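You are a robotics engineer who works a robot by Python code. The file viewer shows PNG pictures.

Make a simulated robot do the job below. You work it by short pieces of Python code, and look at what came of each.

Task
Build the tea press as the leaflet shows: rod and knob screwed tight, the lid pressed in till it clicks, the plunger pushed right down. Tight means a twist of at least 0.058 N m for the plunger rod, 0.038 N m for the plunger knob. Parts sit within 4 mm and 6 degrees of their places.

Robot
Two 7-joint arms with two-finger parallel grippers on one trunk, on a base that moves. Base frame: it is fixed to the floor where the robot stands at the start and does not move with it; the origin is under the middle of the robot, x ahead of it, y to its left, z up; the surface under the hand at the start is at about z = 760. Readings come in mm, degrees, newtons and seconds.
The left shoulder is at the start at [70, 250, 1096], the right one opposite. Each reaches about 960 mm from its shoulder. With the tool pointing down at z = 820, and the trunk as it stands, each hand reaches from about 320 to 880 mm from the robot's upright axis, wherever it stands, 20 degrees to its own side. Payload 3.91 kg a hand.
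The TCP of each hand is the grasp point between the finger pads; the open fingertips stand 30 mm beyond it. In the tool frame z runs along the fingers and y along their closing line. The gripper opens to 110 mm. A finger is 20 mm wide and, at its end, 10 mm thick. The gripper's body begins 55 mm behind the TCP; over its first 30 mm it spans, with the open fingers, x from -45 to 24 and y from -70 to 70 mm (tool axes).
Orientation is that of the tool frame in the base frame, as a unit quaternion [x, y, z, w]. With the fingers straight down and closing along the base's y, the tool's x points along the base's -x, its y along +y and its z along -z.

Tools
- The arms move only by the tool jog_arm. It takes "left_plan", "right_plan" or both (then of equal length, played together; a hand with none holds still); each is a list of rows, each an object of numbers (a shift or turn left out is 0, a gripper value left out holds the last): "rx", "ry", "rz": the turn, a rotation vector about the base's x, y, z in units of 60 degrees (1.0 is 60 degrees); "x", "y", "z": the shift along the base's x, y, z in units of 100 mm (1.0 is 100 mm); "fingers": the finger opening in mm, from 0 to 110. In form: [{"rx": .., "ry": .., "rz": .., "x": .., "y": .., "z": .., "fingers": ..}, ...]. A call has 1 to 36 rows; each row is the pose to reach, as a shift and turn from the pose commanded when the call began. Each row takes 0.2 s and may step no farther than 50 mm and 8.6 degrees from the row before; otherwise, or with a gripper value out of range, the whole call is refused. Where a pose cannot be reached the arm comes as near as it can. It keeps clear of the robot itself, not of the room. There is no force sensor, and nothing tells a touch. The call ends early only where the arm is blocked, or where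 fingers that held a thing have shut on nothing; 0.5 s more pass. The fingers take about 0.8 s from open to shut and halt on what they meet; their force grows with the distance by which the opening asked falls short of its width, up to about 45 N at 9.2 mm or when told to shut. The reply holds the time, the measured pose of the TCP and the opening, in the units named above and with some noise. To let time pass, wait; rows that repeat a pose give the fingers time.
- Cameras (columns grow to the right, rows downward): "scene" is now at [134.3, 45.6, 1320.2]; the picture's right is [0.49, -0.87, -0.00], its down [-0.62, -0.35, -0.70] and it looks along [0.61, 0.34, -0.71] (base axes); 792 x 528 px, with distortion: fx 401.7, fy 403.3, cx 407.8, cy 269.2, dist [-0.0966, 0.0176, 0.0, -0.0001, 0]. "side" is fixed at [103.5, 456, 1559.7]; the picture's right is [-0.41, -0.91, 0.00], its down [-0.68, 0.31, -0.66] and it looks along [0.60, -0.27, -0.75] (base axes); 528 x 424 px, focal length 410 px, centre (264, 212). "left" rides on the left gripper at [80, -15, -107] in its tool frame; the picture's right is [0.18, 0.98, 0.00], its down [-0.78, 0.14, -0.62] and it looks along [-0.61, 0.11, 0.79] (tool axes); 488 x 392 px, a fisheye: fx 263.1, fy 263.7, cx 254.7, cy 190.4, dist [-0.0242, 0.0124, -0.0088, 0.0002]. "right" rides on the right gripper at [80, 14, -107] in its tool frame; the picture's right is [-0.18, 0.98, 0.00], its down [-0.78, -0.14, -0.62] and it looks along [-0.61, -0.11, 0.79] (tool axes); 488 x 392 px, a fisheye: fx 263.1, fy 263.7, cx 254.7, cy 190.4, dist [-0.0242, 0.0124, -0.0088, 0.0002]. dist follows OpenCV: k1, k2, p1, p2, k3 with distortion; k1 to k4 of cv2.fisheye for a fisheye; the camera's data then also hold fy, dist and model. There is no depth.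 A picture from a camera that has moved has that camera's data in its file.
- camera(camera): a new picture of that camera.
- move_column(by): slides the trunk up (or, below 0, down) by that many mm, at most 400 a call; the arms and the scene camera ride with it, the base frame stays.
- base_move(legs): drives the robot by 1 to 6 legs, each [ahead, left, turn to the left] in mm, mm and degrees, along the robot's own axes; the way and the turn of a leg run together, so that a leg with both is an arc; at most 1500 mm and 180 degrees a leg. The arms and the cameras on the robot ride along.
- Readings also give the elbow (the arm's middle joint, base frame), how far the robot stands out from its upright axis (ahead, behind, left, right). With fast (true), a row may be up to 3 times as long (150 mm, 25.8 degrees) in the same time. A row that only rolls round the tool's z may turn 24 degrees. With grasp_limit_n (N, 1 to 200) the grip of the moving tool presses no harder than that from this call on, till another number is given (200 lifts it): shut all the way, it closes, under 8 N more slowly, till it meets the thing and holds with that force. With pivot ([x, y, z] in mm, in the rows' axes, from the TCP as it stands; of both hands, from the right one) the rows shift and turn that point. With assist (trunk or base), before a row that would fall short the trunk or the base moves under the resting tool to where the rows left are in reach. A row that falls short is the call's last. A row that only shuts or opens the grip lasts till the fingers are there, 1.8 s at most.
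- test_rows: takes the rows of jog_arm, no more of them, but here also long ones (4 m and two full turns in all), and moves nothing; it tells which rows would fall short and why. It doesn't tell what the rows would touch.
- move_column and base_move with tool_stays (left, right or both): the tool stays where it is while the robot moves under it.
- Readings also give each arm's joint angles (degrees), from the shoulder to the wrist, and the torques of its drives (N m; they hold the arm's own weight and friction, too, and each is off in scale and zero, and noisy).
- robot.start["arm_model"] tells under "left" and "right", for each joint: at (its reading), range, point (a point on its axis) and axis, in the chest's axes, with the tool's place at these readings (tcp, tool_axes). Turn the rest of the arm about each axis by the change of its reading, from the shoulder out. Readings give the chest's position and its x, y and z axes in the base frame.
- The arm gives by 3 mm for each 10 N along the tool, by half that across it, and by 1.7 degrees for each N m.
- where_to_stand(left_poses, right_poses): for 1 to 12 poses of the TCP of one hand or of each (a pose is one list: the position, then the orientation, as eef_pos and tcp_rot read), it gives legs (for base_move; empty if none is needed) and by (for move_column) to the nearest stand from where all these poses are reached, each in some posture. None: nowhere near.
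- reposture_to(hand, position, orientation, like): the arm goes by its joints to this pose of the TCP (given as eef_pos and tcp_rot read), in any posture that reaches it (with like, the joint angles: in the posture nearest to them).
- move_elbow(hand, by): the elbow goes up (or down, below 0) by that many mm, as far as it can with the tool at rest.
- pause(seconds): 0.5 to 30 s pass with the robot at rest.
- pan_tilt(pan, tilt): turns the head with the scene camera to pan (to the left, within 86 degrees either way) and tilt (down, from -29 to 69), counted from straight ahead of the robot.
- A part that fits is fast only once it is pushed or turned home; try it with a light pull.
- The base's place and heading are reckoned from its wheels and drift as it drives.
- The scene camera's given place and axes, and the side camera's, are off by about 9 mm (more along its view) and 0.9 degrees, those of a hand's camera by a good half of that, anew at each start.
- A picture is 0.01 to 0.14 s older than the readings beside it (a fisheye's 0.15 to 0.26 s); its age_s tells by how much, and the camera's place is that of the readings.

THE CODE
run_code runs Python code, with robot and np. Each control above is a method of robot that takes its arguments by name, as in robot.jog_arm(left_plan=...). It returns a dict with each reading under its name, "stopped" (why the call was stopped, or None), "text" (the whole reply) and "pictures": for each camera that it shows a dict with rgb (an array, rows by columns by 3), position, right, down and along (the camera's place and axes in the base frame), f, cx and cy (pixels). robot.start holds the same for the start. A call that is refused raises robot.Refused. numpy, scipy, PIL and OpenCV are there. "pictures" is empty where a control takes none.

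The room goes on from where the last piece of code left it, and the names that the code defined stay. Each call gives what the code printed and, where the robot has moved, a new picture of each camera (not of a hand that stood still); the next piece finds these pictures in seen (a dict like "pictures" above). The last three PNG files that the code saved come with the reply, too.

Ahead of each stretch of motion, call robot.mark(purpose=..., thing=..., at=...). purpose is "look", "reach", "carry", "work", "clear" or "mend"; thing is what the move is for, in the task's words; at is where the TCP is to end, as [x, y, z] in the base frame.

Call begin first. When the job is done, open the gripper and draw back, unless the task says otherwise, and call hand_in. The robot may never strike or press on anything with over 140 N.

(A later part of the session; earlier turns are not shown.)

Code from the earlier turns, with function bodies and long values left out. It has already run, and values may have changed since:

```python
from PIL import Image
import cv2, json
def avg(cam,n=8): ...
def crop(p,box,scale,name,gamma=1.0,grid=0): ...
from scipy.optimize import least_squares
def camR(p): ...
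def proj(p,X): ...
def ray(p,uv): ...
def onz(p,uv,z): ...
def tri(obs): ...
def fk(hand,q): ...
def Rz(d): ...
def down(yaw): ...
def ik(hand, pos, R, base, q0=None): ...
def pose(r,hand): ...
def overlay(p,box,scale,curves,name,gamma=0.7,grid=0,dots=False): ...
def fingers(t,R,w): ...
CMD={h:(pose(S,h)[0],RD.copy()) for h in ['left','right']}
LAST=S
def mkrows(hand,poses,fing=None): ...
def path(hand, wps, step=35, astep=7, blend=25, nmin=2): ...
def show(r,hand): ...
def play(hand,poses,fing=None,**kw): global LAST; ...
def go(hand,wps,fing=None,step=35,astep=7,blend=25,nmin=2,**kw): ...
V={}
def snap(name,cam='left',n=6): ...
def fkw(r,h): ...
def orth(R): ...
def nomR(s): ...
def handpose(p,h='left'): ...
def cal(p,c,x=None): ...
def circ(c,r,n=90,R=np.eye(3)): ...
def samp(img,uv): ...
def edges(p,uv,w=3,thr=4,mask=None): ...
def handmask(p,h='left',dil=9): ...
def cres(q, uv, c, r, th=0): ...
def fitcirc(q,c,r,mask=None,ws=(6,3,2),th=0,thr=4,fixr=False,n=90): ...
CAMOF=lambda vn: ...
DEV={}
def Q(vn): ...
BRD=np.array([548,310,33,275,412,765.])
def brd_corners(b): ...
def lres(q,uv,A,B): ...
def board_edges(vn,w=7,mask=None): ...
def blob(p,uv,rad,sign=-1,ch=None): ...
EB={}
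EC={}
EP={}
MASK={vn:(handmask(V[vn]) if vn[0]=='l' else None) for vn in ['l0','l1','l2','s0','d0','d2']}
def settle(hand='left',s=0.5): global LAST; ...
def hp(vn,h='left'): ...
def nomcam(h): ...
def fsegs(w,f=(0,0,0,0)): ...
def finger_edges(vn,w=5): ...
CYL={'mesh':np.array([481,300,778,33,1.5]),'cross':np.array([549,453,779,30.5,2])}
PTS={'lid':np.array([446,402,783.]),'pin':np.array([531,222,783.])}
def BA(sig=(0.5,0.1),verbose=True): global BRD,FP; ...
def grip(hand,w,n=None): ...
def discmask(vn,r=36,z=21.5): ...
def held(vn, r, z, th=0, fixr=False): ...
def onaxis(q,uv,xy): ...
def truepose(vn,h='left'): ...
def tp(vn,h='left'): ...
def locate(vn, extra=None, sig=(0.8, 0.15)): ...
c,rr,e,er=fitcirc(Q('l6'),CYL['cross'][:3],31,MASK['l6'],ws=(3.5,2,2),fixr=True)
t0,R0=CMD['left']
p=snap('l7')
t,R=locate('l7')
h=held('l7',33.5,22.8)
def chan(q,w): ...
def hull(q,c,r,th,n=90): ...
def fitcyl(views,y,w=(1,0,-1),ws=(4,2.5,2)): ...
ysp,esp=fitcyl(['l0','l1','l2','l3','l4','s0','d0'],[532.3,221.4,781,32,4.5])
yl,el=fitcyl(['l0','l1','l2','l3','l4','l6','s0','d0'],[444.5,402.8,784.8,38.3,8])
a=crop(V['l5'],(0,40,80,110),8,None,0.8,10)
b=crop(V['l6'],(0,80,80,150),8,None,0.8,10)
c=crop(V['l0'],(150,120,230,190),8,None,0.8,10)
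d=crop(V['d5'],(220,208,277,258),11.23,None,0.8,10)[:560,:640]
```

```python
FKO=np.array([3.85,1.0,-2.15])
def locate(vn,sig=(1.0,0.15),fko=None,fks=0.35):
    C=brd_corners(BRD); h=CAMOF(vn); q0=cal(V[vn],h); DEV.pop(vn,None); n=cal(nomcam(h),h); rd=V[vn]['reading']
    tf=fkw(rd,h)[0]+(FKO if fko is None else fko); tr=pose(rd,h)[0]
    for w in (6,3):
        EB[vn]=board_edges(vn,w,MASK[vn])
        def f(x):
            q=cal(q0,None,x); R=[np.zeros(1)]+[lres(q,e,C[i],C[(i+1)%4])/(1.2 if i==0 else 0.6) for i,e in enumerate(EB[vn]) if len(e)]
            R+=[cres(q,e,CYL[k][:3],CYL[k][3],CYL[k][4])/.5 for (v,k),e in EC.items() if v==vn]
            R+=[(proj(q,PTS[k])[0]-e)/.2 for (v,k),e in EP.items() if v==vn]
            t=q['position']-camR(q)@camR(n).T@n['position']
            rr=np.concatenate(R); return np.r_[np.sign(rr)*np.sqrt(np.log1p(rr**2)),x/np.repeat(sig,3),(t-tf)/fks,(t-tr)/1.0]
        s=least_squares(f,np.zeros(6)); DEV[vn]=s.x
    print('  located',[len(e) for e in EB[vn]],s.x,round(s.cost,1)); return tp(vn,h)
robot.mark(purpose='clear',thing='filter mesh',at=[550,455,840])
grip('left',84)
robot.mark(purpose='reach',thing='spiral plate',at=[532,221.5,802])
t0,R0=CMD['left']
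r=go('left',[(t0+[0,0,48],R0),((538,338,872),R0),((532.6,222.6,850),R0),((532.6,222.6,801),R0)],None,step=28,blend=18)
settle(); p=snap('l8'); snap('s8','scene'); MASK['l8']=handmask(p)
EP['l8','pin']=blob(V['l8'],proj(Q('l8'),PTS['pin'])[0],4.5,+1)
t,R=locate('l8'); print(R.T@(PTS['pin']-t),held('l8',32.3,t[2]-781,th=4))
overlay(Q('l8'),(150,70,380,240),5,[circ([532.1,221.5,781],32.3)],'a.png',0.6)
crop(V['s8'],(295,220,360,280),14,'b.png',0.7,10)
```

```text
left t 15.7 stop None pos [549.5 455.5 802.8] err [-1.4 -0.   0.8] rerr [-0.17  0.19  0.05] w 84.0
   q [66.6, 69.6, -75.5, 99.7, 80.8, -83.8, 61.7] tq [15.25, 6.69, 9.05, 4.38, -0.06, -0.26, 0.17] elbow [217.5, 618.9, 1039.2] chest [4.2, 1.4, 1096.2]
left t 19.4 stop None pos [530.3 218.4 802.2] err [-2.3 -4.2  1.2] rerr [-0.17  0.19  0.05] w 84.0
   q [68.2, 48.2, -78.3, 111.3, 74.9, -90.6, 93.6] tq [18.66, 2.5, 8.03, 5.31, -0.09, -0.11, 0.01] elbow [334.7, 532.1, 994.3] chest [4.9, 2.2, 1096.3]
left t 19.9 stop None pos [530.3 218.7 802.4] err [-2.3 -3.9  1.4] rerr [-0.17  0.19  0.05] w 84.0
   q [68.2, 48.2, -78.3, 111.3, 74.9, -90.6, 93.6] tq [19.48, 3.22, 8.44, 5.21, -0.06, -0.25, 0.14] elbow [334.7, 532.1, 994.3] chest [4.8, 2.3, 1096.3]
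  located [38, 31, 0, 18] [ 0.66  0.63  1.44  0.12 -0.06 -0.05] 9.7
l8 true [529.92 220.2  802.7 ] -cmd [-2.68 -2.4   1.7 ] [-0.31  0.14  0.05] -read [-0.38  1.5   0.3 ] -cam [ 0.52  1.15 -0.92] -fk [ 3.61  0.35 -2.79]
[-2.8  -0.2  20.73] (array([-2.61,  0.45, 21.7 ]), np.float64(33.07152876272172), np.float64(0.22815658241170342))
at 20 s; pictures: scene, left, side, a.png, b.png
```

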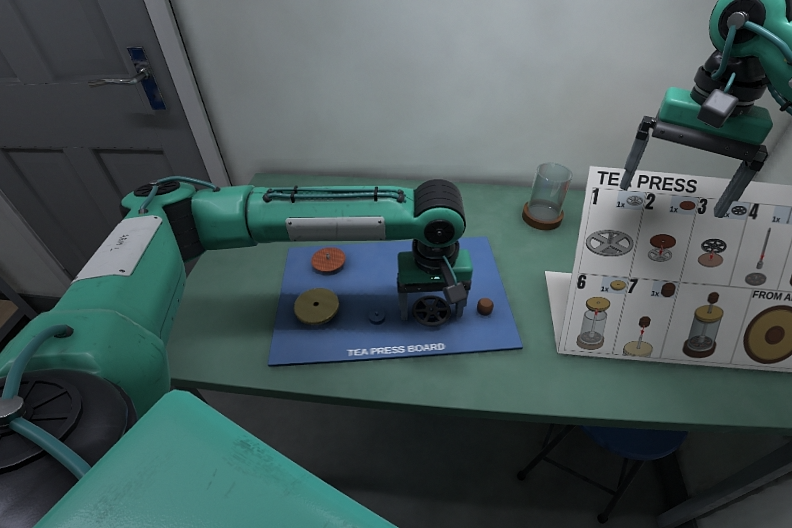

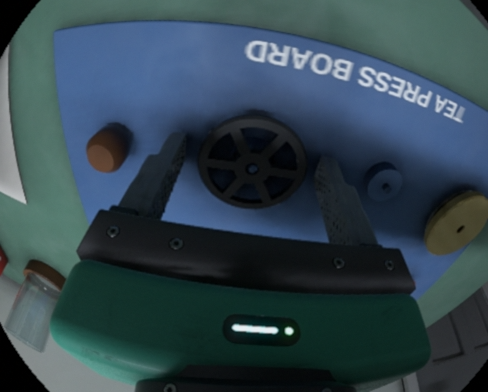

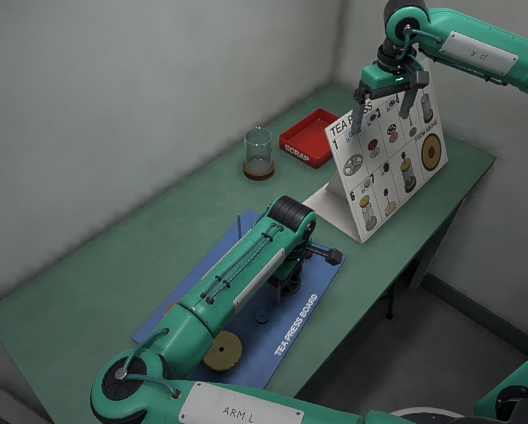

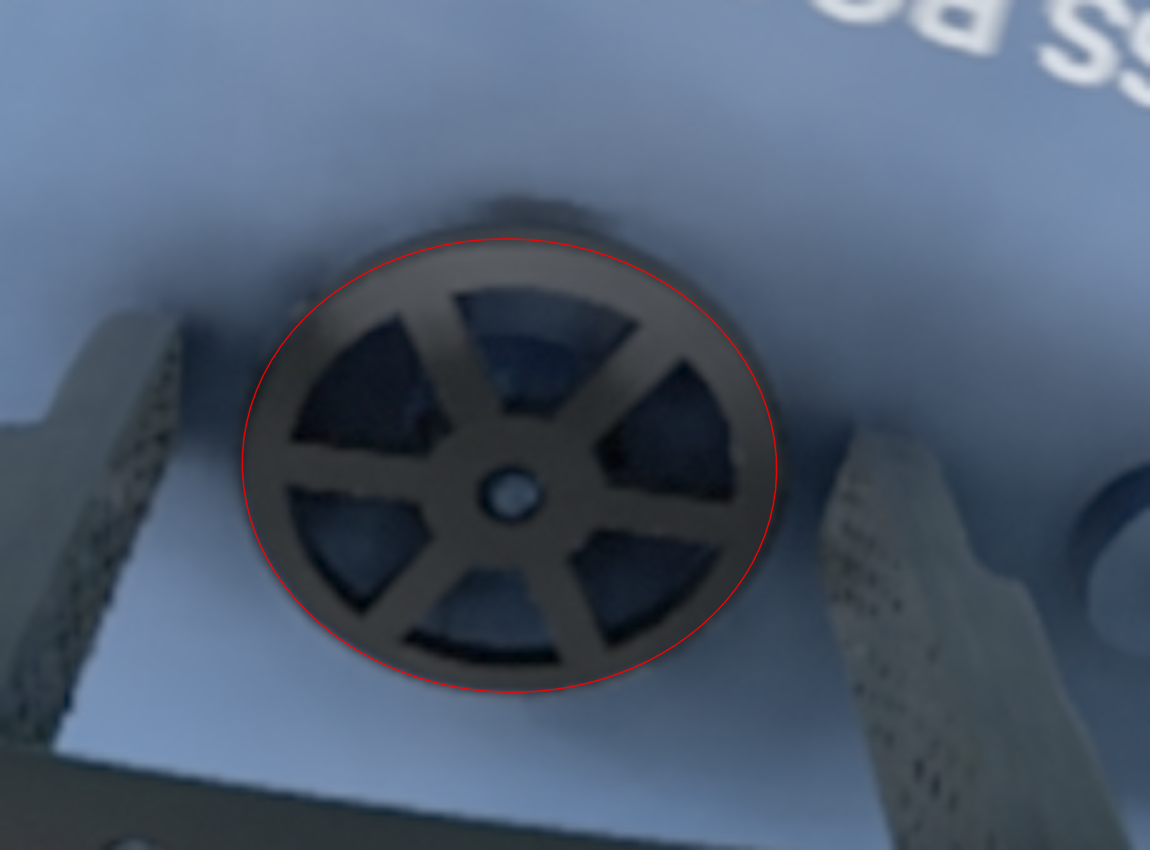

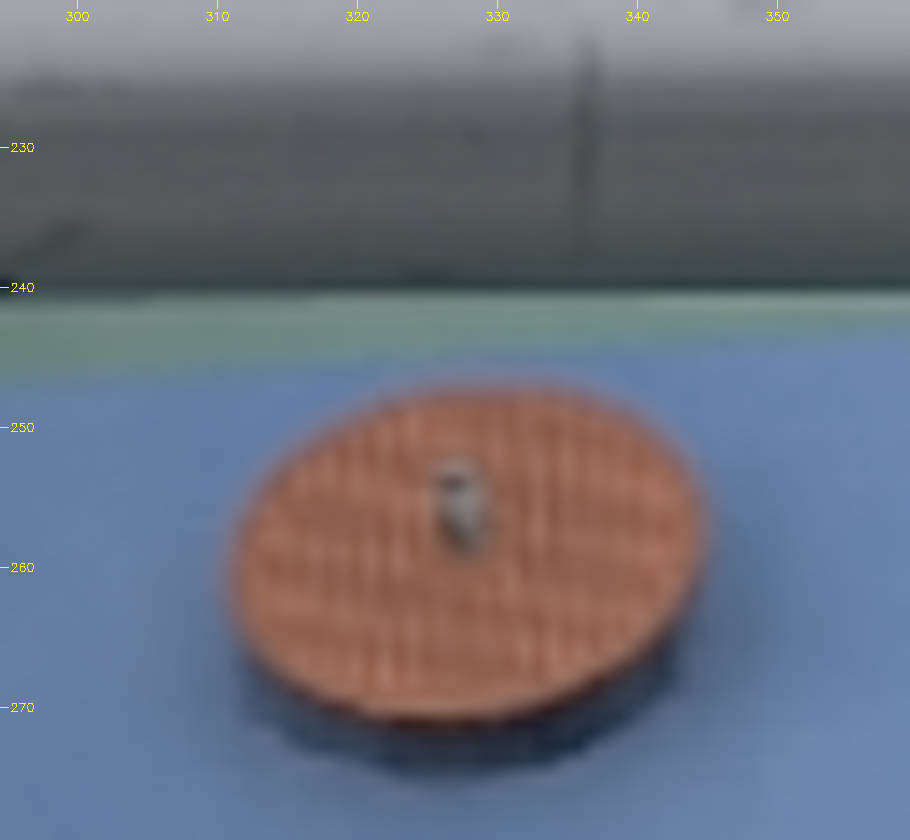

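```python
t0,R0=CMD['left']; t1=t0+[1.7,1.3,0]
r=play('left',[(t1,R0),(t1,R0)],[76,0],grasp_limit_n=15)
p=snap('l9'); MASK['l9']=handmask(p); EP['l9','pin']=blob(V['l9'],proj(Q('l9'),PTS['pin'])[0],4.5,+1)
t,R=locate('l9'); print(R.T@(PTS['pin']-t),held('l9',32.8,t[2]-781,th=4))
SPO=R.T@(np.array([532.1,221.6,781])-t); print(SPO)
if 61<r['left_gripper_width']<69:
    robot.mark(purpose='carry',thing='spiral plate',at=[549,454,807])
    tg=np.array([549.4,454.7,804.5])-R0@[SPO[0],0,SPO[2]]-[-1.6,-1.2,2.0]
    r=go('left',[(t1+[0,0,45],R0),((537,338,866),R0),(tg+[0,0,25],R0),(tg,R0)],None,step=25,blend=16)
    settle(); p=snap('l10'); snap('s10','scene'); MASK['l10']=handmask(p); discmask('l10',36,23)
    t,R=locate('l10'); h=held('l10',32.8,SPO[2],th=4); print(h,'spiral at',t+R@h[0])
    qq=chan(Q('l10'),(1,0,-1)); c,rr,e,er=fitcirc(qq,[549.4,454.7,780.5],33.6,MASK['l10'],ws=(3.5,2,2),fixr=True); print(c,rr,er,len(e))
    overlay(Q('l10'),(150,70,380,240),5,[e,[[549.33,454.61,795.6]]],'a.png',0.6,dots=True)
    crop(V['s10'],(295,220,360,280),14,'b.png',0.7,10)
```

```text
left t 21.5 stop None pos [534.  220.  802.3] err [-0.3 -3.9  1.3] rerr [-0.17  0.19  0.05] w 66.8
   q [68.3, 48.2, -78.2, 110.7, 74.9, -90.5, 93.0] tq [19.34, 2.27, 8.36, 5.51, -0.06, -0.18, -0.01] elbow [334.7, 532.1, 994.3] chest [4.8, 2.3, 1096.3]
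  located [38, 32, 0, 18] [ 0.86  1.33 -0.65  0.13 -0.18 -0.01] 19.0
l9 true [533.17 222.04 802.79] -cmd [-1.13 -1.86  1.79] [-0.41  0.24  0.03] -read [-0.83  2.04  0.49] -cam [-0.01  0.59  1.14] -fk [ 2.88  0.18 -3.12]
[ 0.88 -0.02 20.83] (array([ 0.81,  0.1 , 21.79]), np.float64(33.179437699176496), np.float64(0.14727727810448718))
[ 0.97  0.28 21.79]
left t 25.2 stop None pos [549.9 457.3 824.9] err [-1.93  0.88  0.61] rerr [-0.17  0.19  0.05] w 66.8
   q [68.4, 70.2, -74.5, 100.2, 82.1, -86.4, 61.3] tq [14.96, 5.7, 8.61, 3.58, -0.12, -0.13, -0.02] elbow [215.2, 619.8, 1043.5] chest [4.8, 1.3, 1095.5]
left t 25.7 stop None pos [550.1 457.2 824.9] err [-1.73  0.78  0.61] rerr [-0.17  0.19  0.05] w 66.8
   q [68.4, 70.2, -74.5, 100.2, 82.1, -86.4, 61.4] tq [15.73, 5.67, 9.21, 4.39, 0.02, -0.2, 0.07] elbow [215.2, 619.8, 1043.5] chest [4.9, 1.2, 1095.5]
  located [0, 0, 29, 30] [-0.24  0.18  0.08 -0.01  0.03 -0.02] 2.3
l10 true [550.51 457.18 826.05] -cmd [-1.32  0.76  1.76] [-0.2   0.2   0.09] -read [ 0.41 -0.02  1.15] -cam [0.28 0.01 0.06] -fk [ 3.65  0.82 -2.51]
(array([ 0.21,  0.08, 21.79]), np.float64(32.12184565835293), np.float64(0.1798946937565788)) spiral at [550.21 457.06 804.26]
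[549.89 455.28 780.5 ] 33.59945906456365 0.2154009727810096 33
at 26 s; pictures: scene, left, side, a.png, b.png
```

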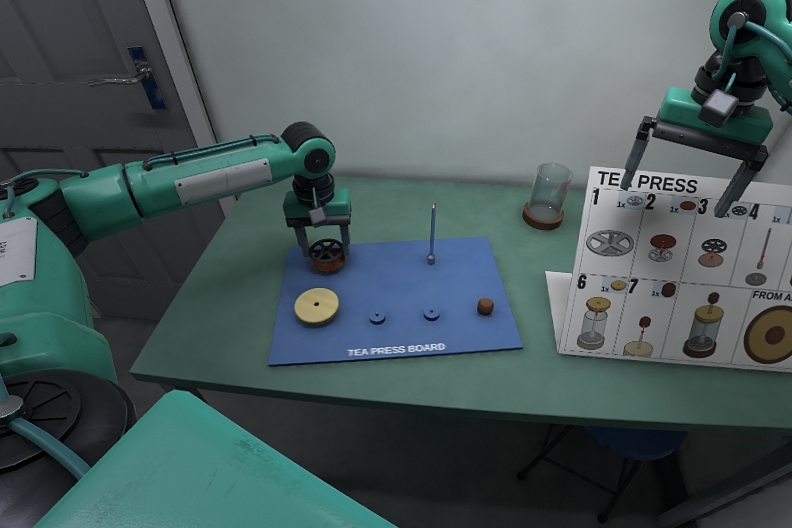

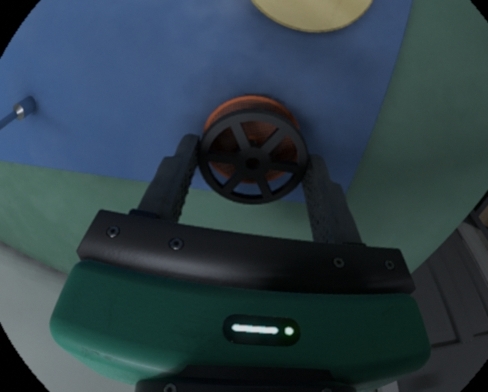

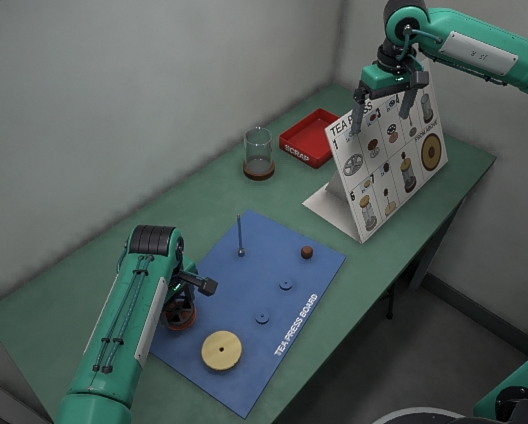

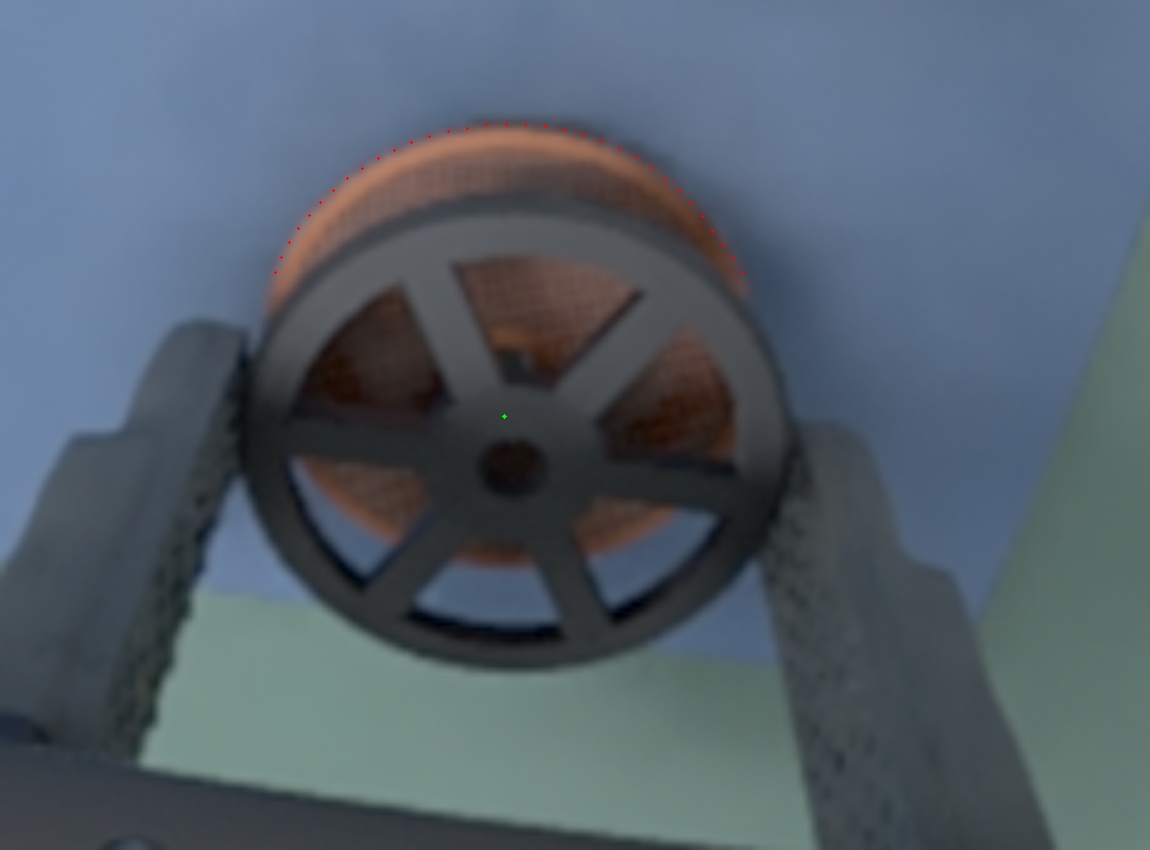

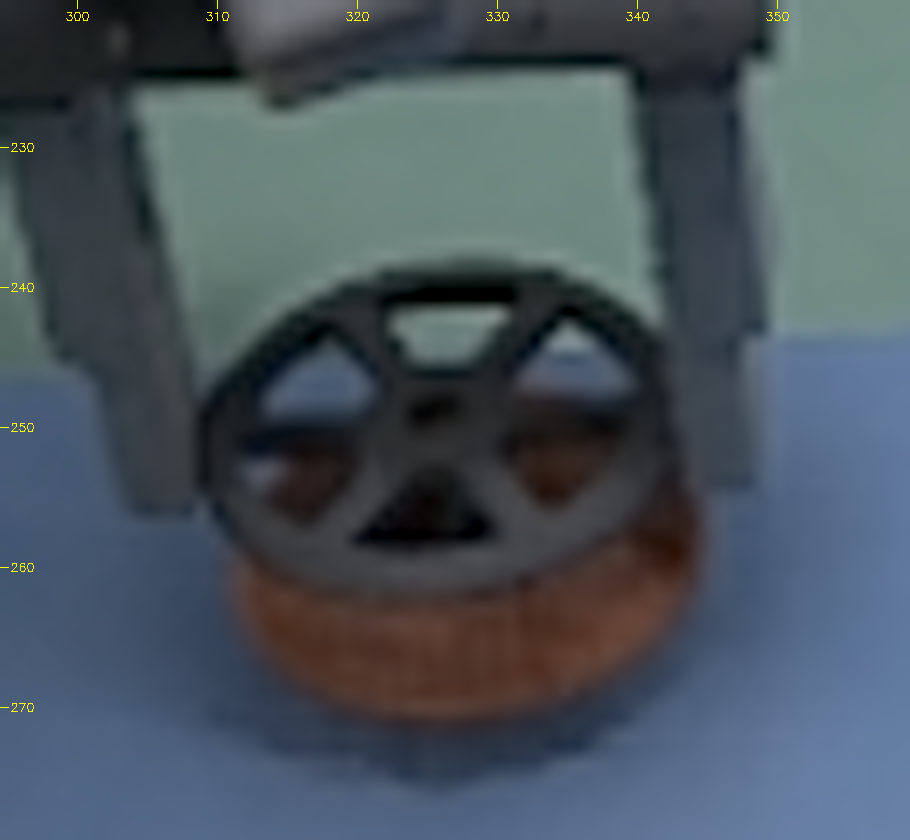

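```python
def fkpos(r,h='left'): return fkw(r,h)[0]
f0=fkpos(LAST); t0,R0=CMD['left']; want=np.array([-0.2,-1.8])
r=play('left',[(t0+[-0.1,-0.7,-1.5],R0),(t0+[-0.2,-1.3,-3.5],R0)])
d=fkpos(r)-f0; print('moved',d,np.array(r['left_eef_pos'])-V['l10']['reading']['left_eef_pos'])
if np.linalg.norm(d[:2]-want)<1.1:
    t0,R0=CMD['left']; c=0.5*(want-d[:2])
    r=play('left',[(t0+[c[0],c[1],dz],R0) for dz in (-2,-4.5,-7.5,-10.5,-13,-15.2)])
    settle(); p=snap('l11'); snap('s11','scene'); MASK['l11']=handmask(p); discmask('l11',36,23)
    t,R=locate('l11'); print('spiral at',t+R@[0.85,0.1,21.5])
    overlay(Q('l11'),(150,70,380,240),5,[[[549.33,454.61,795.6]]],'a.png',0.6,dots=True)
    crop(V['s11'],(295,220,360,280),14,'b.png',0.7,10)
```

```text
left t 26.3 stop None pos [549.3 455.  822.7] err [-2.33 -0.12  1.91] rerr [-0.17  0.19  0.05] w 66.8
   q [68.1, 70.0, -74.6, 100.4, 81.9, -86.0, 61.7] tq [15.07, 5.59, 8.99, 4.13, -0.07, -0.19, 0.11] elbow [215.5, 617.4, 1044.8] chest [4.9, 1.2, 1095.5]
moved [-0.16 -3.16 -3.25] [-0.8 -2.2 -2.2]
at 26 s; pictures: scene, left, side
```

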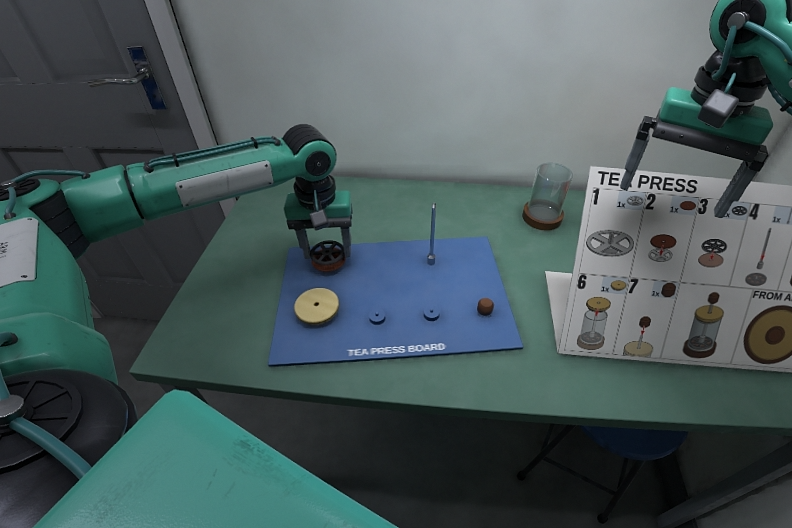

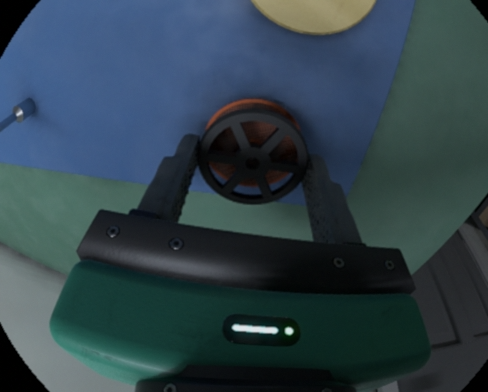

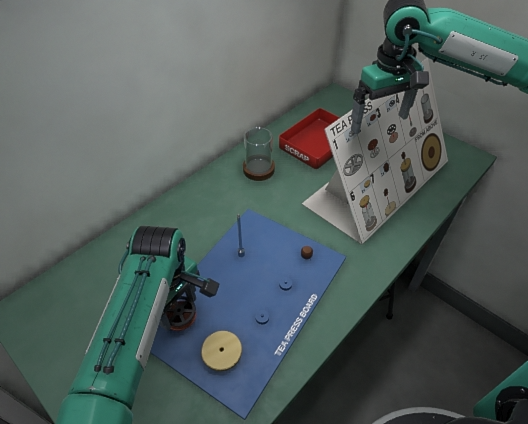

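```python
p=snap('l11'); MASK['l11']=handmask(p); discmask('l11',36,23)
t,R=locate('l11',fks=0.6); print('spiral at',t+R@[0.85,0.1,21.5])
qq=chan(Q('l11'),(1,0,-1)); c,rr,e,er=fitcirc(qq,[549.4,454.7,780.5],33.6,MASK['l11'],ws=(3.5,2,2),fixr=True); print(c,rr,er,len(e))
```

```text
located [0, 0, 28, 30] [ 0.15  0.99 -0.73 -0.1   0.08 -0.02] 7.3
l11 true [550.13 455.65 823.96] -cmd [-1.5   0.53  3.17] [-0.13  0.19  0.11] -read [0.83 0.65 1.26] -cam [0.16 0.61 1.32] -fk [ 3.43  2.45 -1.35]
spiral at [549.29 455.23 802.46]
[550.22 455.21 780.5 ] 33.5996429363017 0.29603452082573517 30
at 26 s; pictures: none, as the robot has not moved
```

```python
t0,R0=CMD['left']
r=play('left',[(t0+[0.1,0,dz],R0) for dz in (-2,-4.5,-7.5,-10.5,-13,-15.2)])
settle(); p=snap('l12'); snap('s12','scene'); MASK['l12']=handmask(p); discmask('l12',36,23)
t,R=locate('l12'); print('spiral at',t+R@[0.85,0.1,21.5])
overlay(Q('l12'),(150,70,380,240),5,[[[549.33,454.61,795.6]]],'a.png',0.6,dots=True)
crop(V['s12'],(295,220,360,280),14,'b.png',0.7,10)
print(tri([(Q('s0'),np.array((433.5,203.5))),(Q('l0'),np.array((175.7,183))),(Q('d5'),np.array((238,214)))]))
print(tri([(Q('s0'),np.array((430.6,256.3))),(Q('l0'),np.array((196.1,135))),(Q('l5'),np.array((44.8,67.7))),(Q('l6'),np.array((18.9,116.5))),(Q('d5'),np.array((240.7,250.5)))]))
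```

```text
left t 27.8 stop None pos [548.3 455.7 809.3] err [-3.43  0.58  3.71] rerr [0.08 0.14 0.05] w 66.8
   q [66.9, 69.7, -75.0, 99.9, 81.0, -84.8, 61.7] tq [13.87, 3.43, 7.52, 4.49, 0.23, 0.39, 0.13] elbow [216.3, 616.8, 1041.9] chest [4.8, 2.3, 1094.7]
left t 28.3 stop None pos [548.5 455.6 809.2] err [-3.23  0.48  3.61] rerr [0.02 0.36 0.05] w 66.8
   q [67.0, 69.6, -75.0, 99.8, 81.0, -84.9, 61.7] tq [13.62, 3.49, 7.35, 3.66, 0.21, 0.47, 0.09] elbow [215.8, 619.9, 1038.8] chest [4.8, 2.2, 1094.6]
  located [0, 0, 34, 30] [-0.28 -0.11  0.87  0.13  0.09  0.04] 8.5
l12 true [550.23 455.84 809.34] -cmd [-1.49  0.73  3.74] [0.07 0.45 0.19] -read [1.73 0.24 0.14] -cam [ 0.2   0.08 -0.94] -fk [ 2.97  0.66 -2.62]
spiral at [549.29 455.5  787.84]
(array([649.04, 279.73, 909.2 ]), [array([-0.1,  0.1]), array([-0.1,  0.2]), array([ 0., -0.])])
(array([648.53, 280.24, 783.15]), [array([-0.1,  0. ]), array([0.1, 0.4]), array([ 0.6, -0.6]), array([-0.1, -0.9]), array([-0.1, -0.4])])
at 28 s; pictures: scene, left, side, a.png, b.png
```

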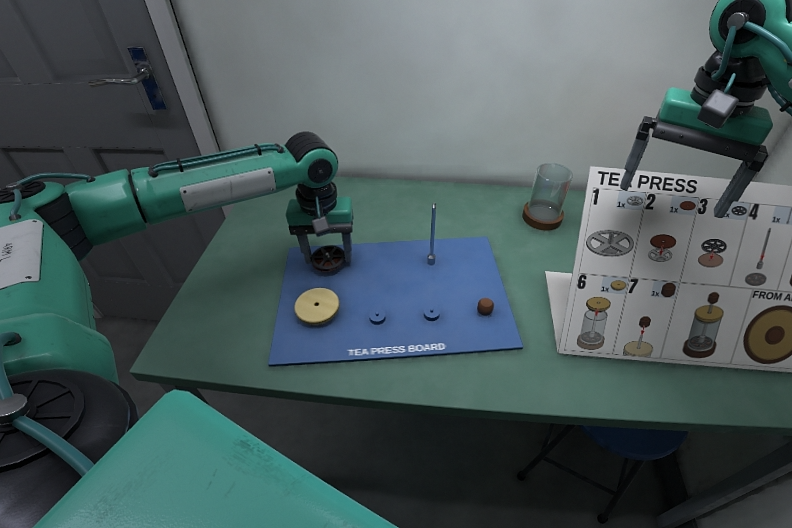

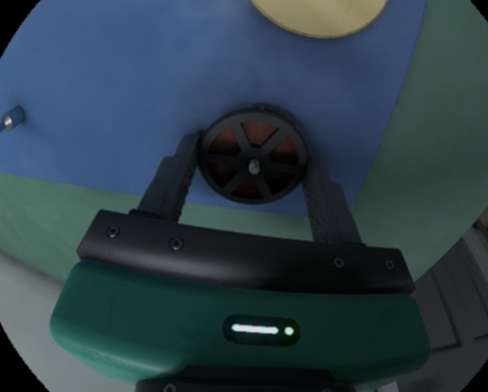

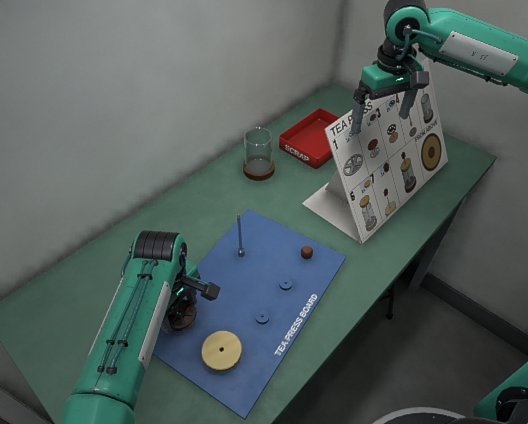

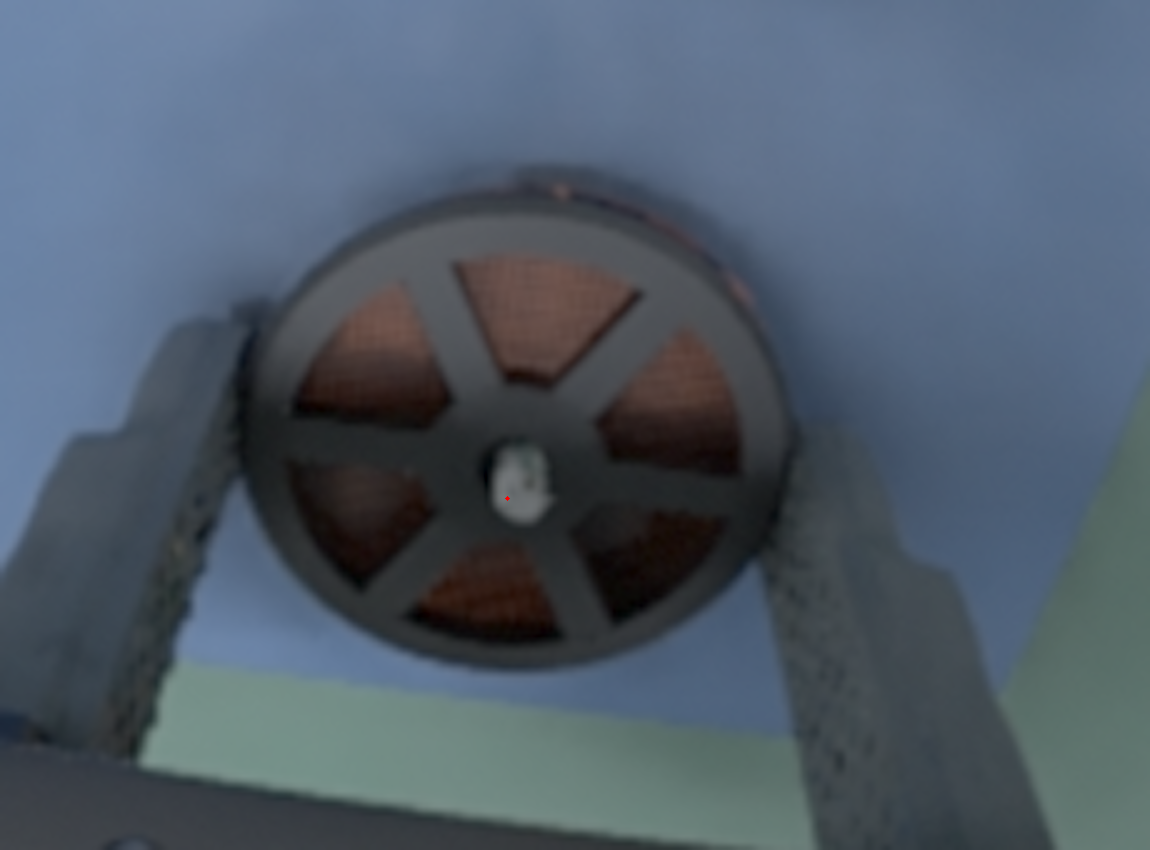

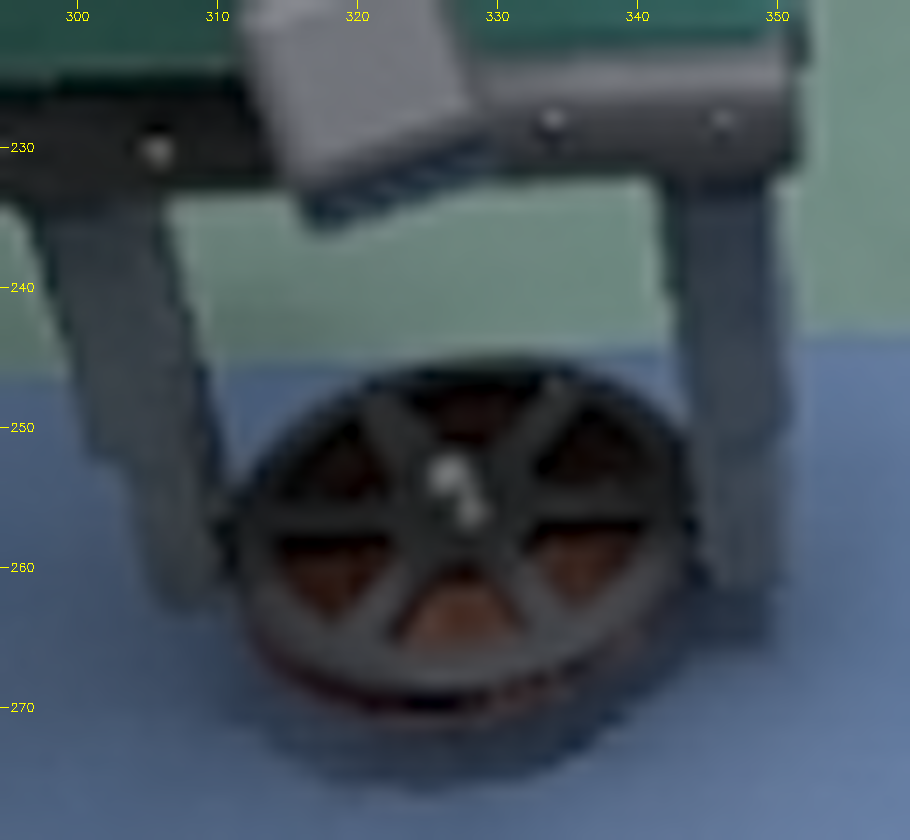

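```python
robot.mark(purpose='clear',thing='spiral plate',at=[550,455,809])
play('left',[CMD['left']]*2,[71,82])
p=snap('l13'); snap('s13','scene'); MASK['l13']=handmask(p); discmask('l13',36,23)
t,R=locate('l13')
overlay(Q('l13'),(150,70,380,240),5,[[[549.33,454.61,795.6]],circ([549.4,454.7,785],33.3),circ([549.4,454.7,780],33.6)],'a.png',0.6)
overlay(Q('s13'),(295,220,360,280),14,[[[549.33,454.61,795.6]],circ([549.4,454.7,785],33.3),circ([549.4,454.7,780],33.6)],'b.png',0.7,10)
```

```text
left t 28.9 stop None pos [550.4 454.3 806.6] err [-1.33 -0.82  1.01] rerr [-0.39  0.13  0.05] w 81.6
   q [66.7, 69.6, -75.0, 99.7, 81.1, -84.4, 61.6] tq [15.05, 6.37, 9.18, 3.92, 0.0, -0.15, -0.04] elbow [217.3, 621.0, 1038.1] chest [5.3, 2.4, 1094.5]
  located [0, 0, 34, 28] [-0.09  0.53  1.5   0.02  0.07  0.14] 9.8
l13 true [551.03 454.87 806.07] -cmd [-0.7  -0.25  0.48] [-0.27  0.3   0.02] -read [ 0.63  0.57 -0.53] -cam [ 0.9   0.93 -0.9 ] -fk [ 3.24  0.18 -2.83]
at 29 s; pictures: scene, left, side, a.png, b.png
```

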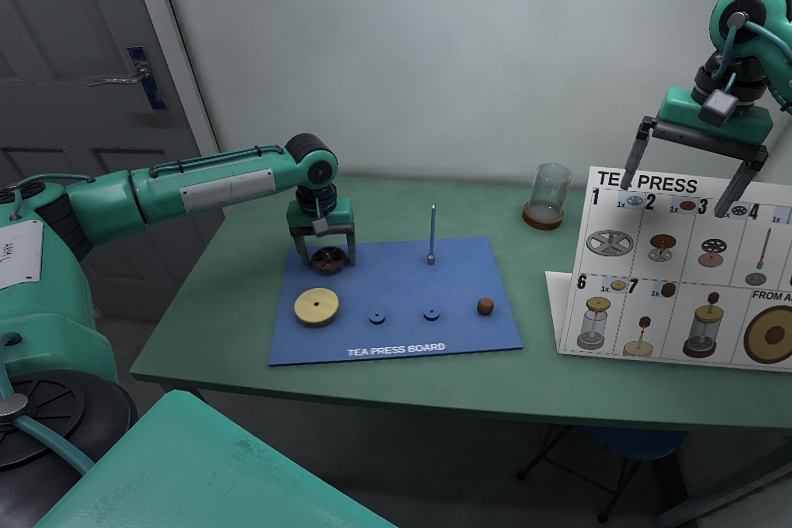

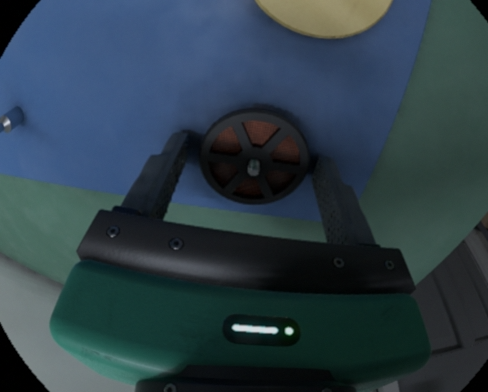

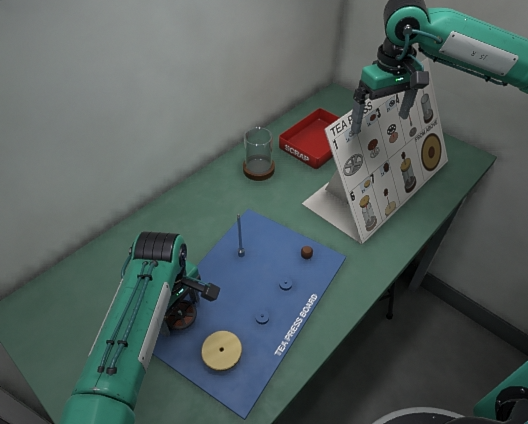

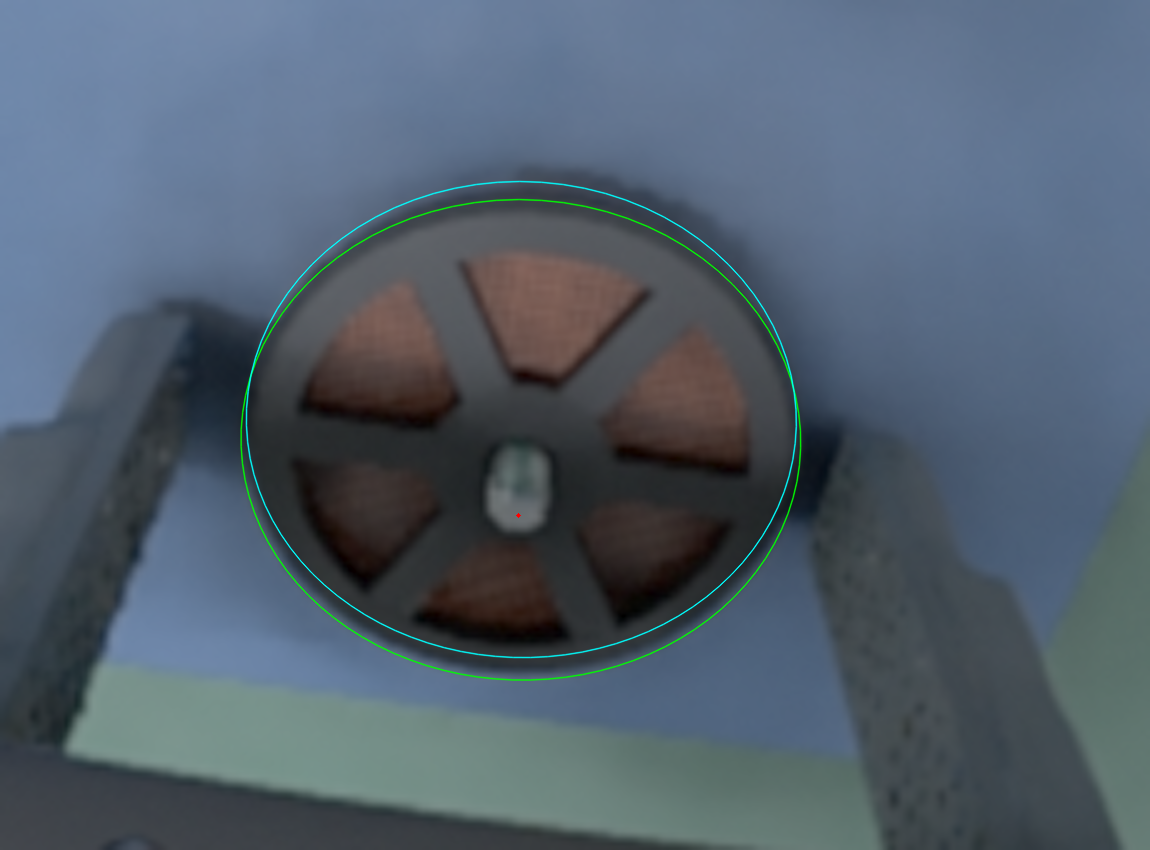

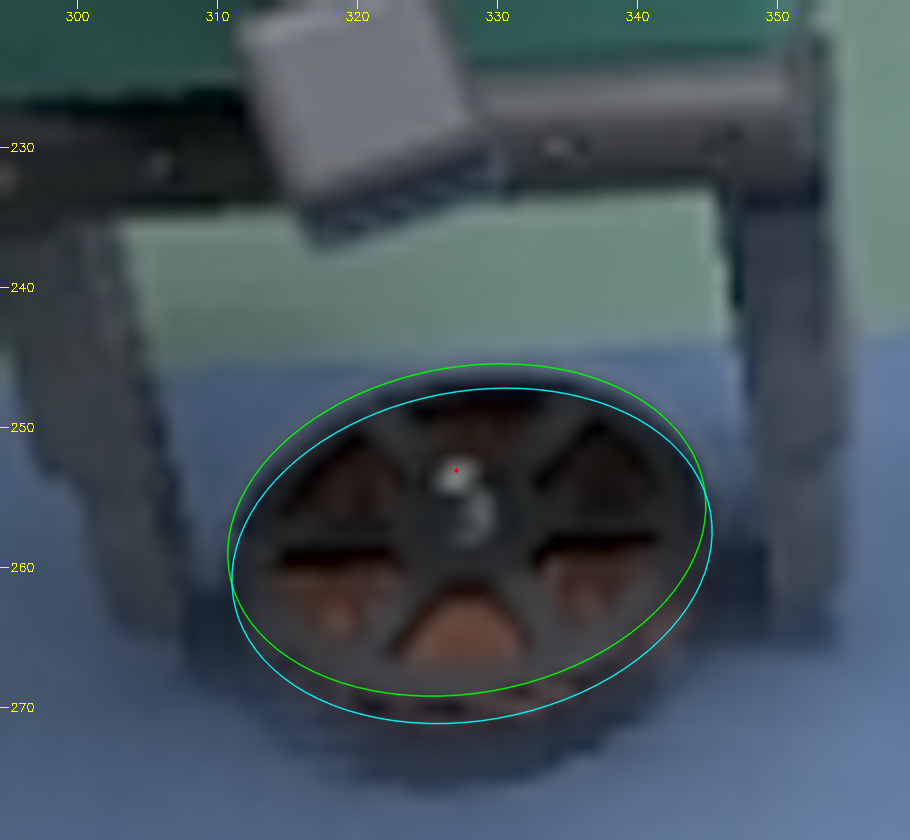

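```python
t0,R0=CMD['left']
ps=path('left',[(t0+[0,0,50],R0),((600,370,955),down(80)),((650,282,968),down(118)),((650,282,871),down(118))],step=30,astep=7,blend=18)
fg=[82 if p[0][2]<845 and i<6 else 34 for i,p in enumerate(ps)]
print(len(ps),robot.test_rows(left_plan=mkrows('left',ps,fg))['text'])
print(np.array([p[0] for p in ps]))
print(ik('left',(649,280,872),down(118),(0,0,0,1096),LAST['left_joint angles']))
```

```text
23 every row is in reach
[[551.73 455.12 817.24]
 [551.73 455.12 831.83]
 [552.2  454.28 848.02]
 [554.9  449.51 861.69]
 [559.9  440.71 872.42]
 [565.42 430.97 883.79]
 [571.3  420.6  895.9 ]
 [577.48 409.71 908.63]
 [583.89 398.41 921.83]
 [590.46 386.82 935.36]
 [597.18 374.98 948.86]
 [605.03 361.15 956.27]
 [613.75 345.8  958.57]
 [622.35 330.67 960.81]
 [630.73 315.91 962.99]
 [638.82 301.68 965.09]
 [646.28 288.54 966.28]
 [649.82 282.32 955.18]
 [650.   282.   934.1 ]
 [650.   282.   914.48]
 [650.   282.   897.24]
 [650.   282.   882.65]
 [650.   282.   871.  ]]
(array([ 77.14,  44.41, -76.29,  88.33,  80.92, -94.44, 160.49]), np.float64(0.0008443404989655623), array([ 363.47,  514.78, 1036.49]))
at 29 s; pictures: scene, side
```

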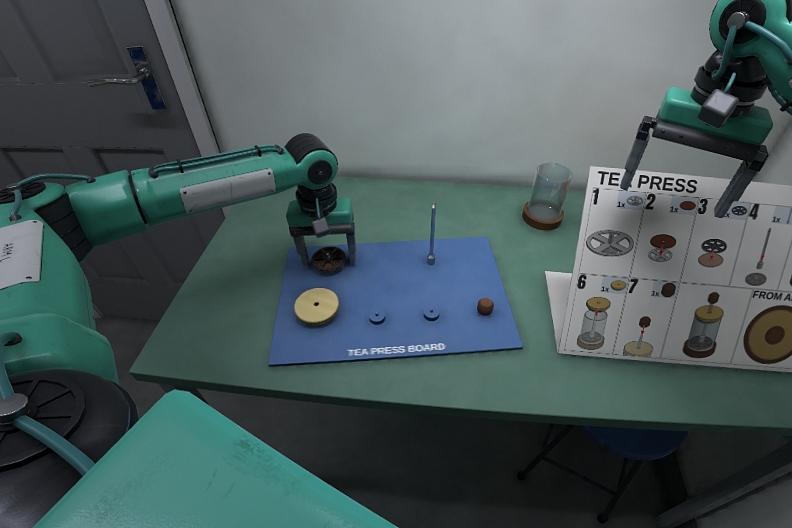

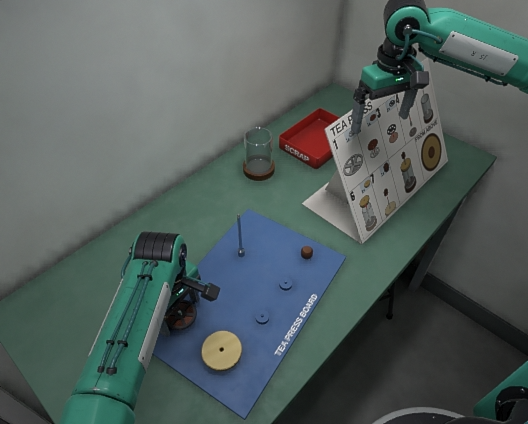

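```python
robot.mark(purpose='reach',thing='plunger rod',at=[649,280,872])
fg=[82 if i<4 else 34 for i in range(len(ps))]
r=play('left',ps,fg)
settle(); p=snap('l14'); snap('s14','scene'); snap('d14','side'); MASK['l14']=handmask(p)
t,R=locate('l14',fks=1.0)
rod=np.array([[648.6,280.2,766+k*143.2/20] for k in range(21)])
overlay(Q('l14'),(100,0,488,260),3.5,[rod,[[549.33,454.61,795.6]],circ([549.4,454.7,784],33.3),circ([648.6,280.2,765.7],7.5)],'a.png',0.7,20)
overlay(Q('s14'),(295,220,360,280),14,[[[549.33,454.61,795.6]]],'b.png',0.7,10)
print(R.T@(rod[0]-t),R.T@(rod[-1]-t))
```

```text
left t 33.9 stop None pos [648.2 278.6 872.3] err [-1.8 -3.4  1.3] rerr [-0.02  0.41 -0.16] w 34.0
   q [75.2, 44.0, -72.4, 89.2, 79.2, -97.0, 160.7] tq [23.25, 1.53, 8.59, 4.41, -0.1, -0.14, 0.03] elbow [362.5, 515.2, 1024.1] chest [4.9, 1.3, 1094.6]
left t 34.4 stop None pos [648.1 278.5 872.8] err [-1.9 -3.5  1.8] rerr [-0.02  0.41 -0.16] w 34.0
   q [75.2, 44.0, -72.4, 89.2, 79.2, -97.0, 160.7] tq [23.57, 2.62, 8.67, 4.91, -0.06, -0.16, 0.07] elbow [362.5, 515.2, 1024.1] chest [4.8, 1.3, 1094.6]
  located [34, 15, 21, 0] [-0.36  0.07  1.17  0.1  -0.07 -0.12] 4.6
l14 true [649.85 278.78 873.3 ] -cmd [-0.15 -3.22  2.3 ] [ 0.08  0.2  -0.19] -read [1.75 0.28 0.5 ] -cam [ 0.06  0.8  -1.01] -fk [ 4.66  0.3  -1.32]
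[ -1.52   0.18 107.31] [ -1.94   0.53 -35.89]
at 34 s; pictures: scene, left, side, a.png, b.png
```

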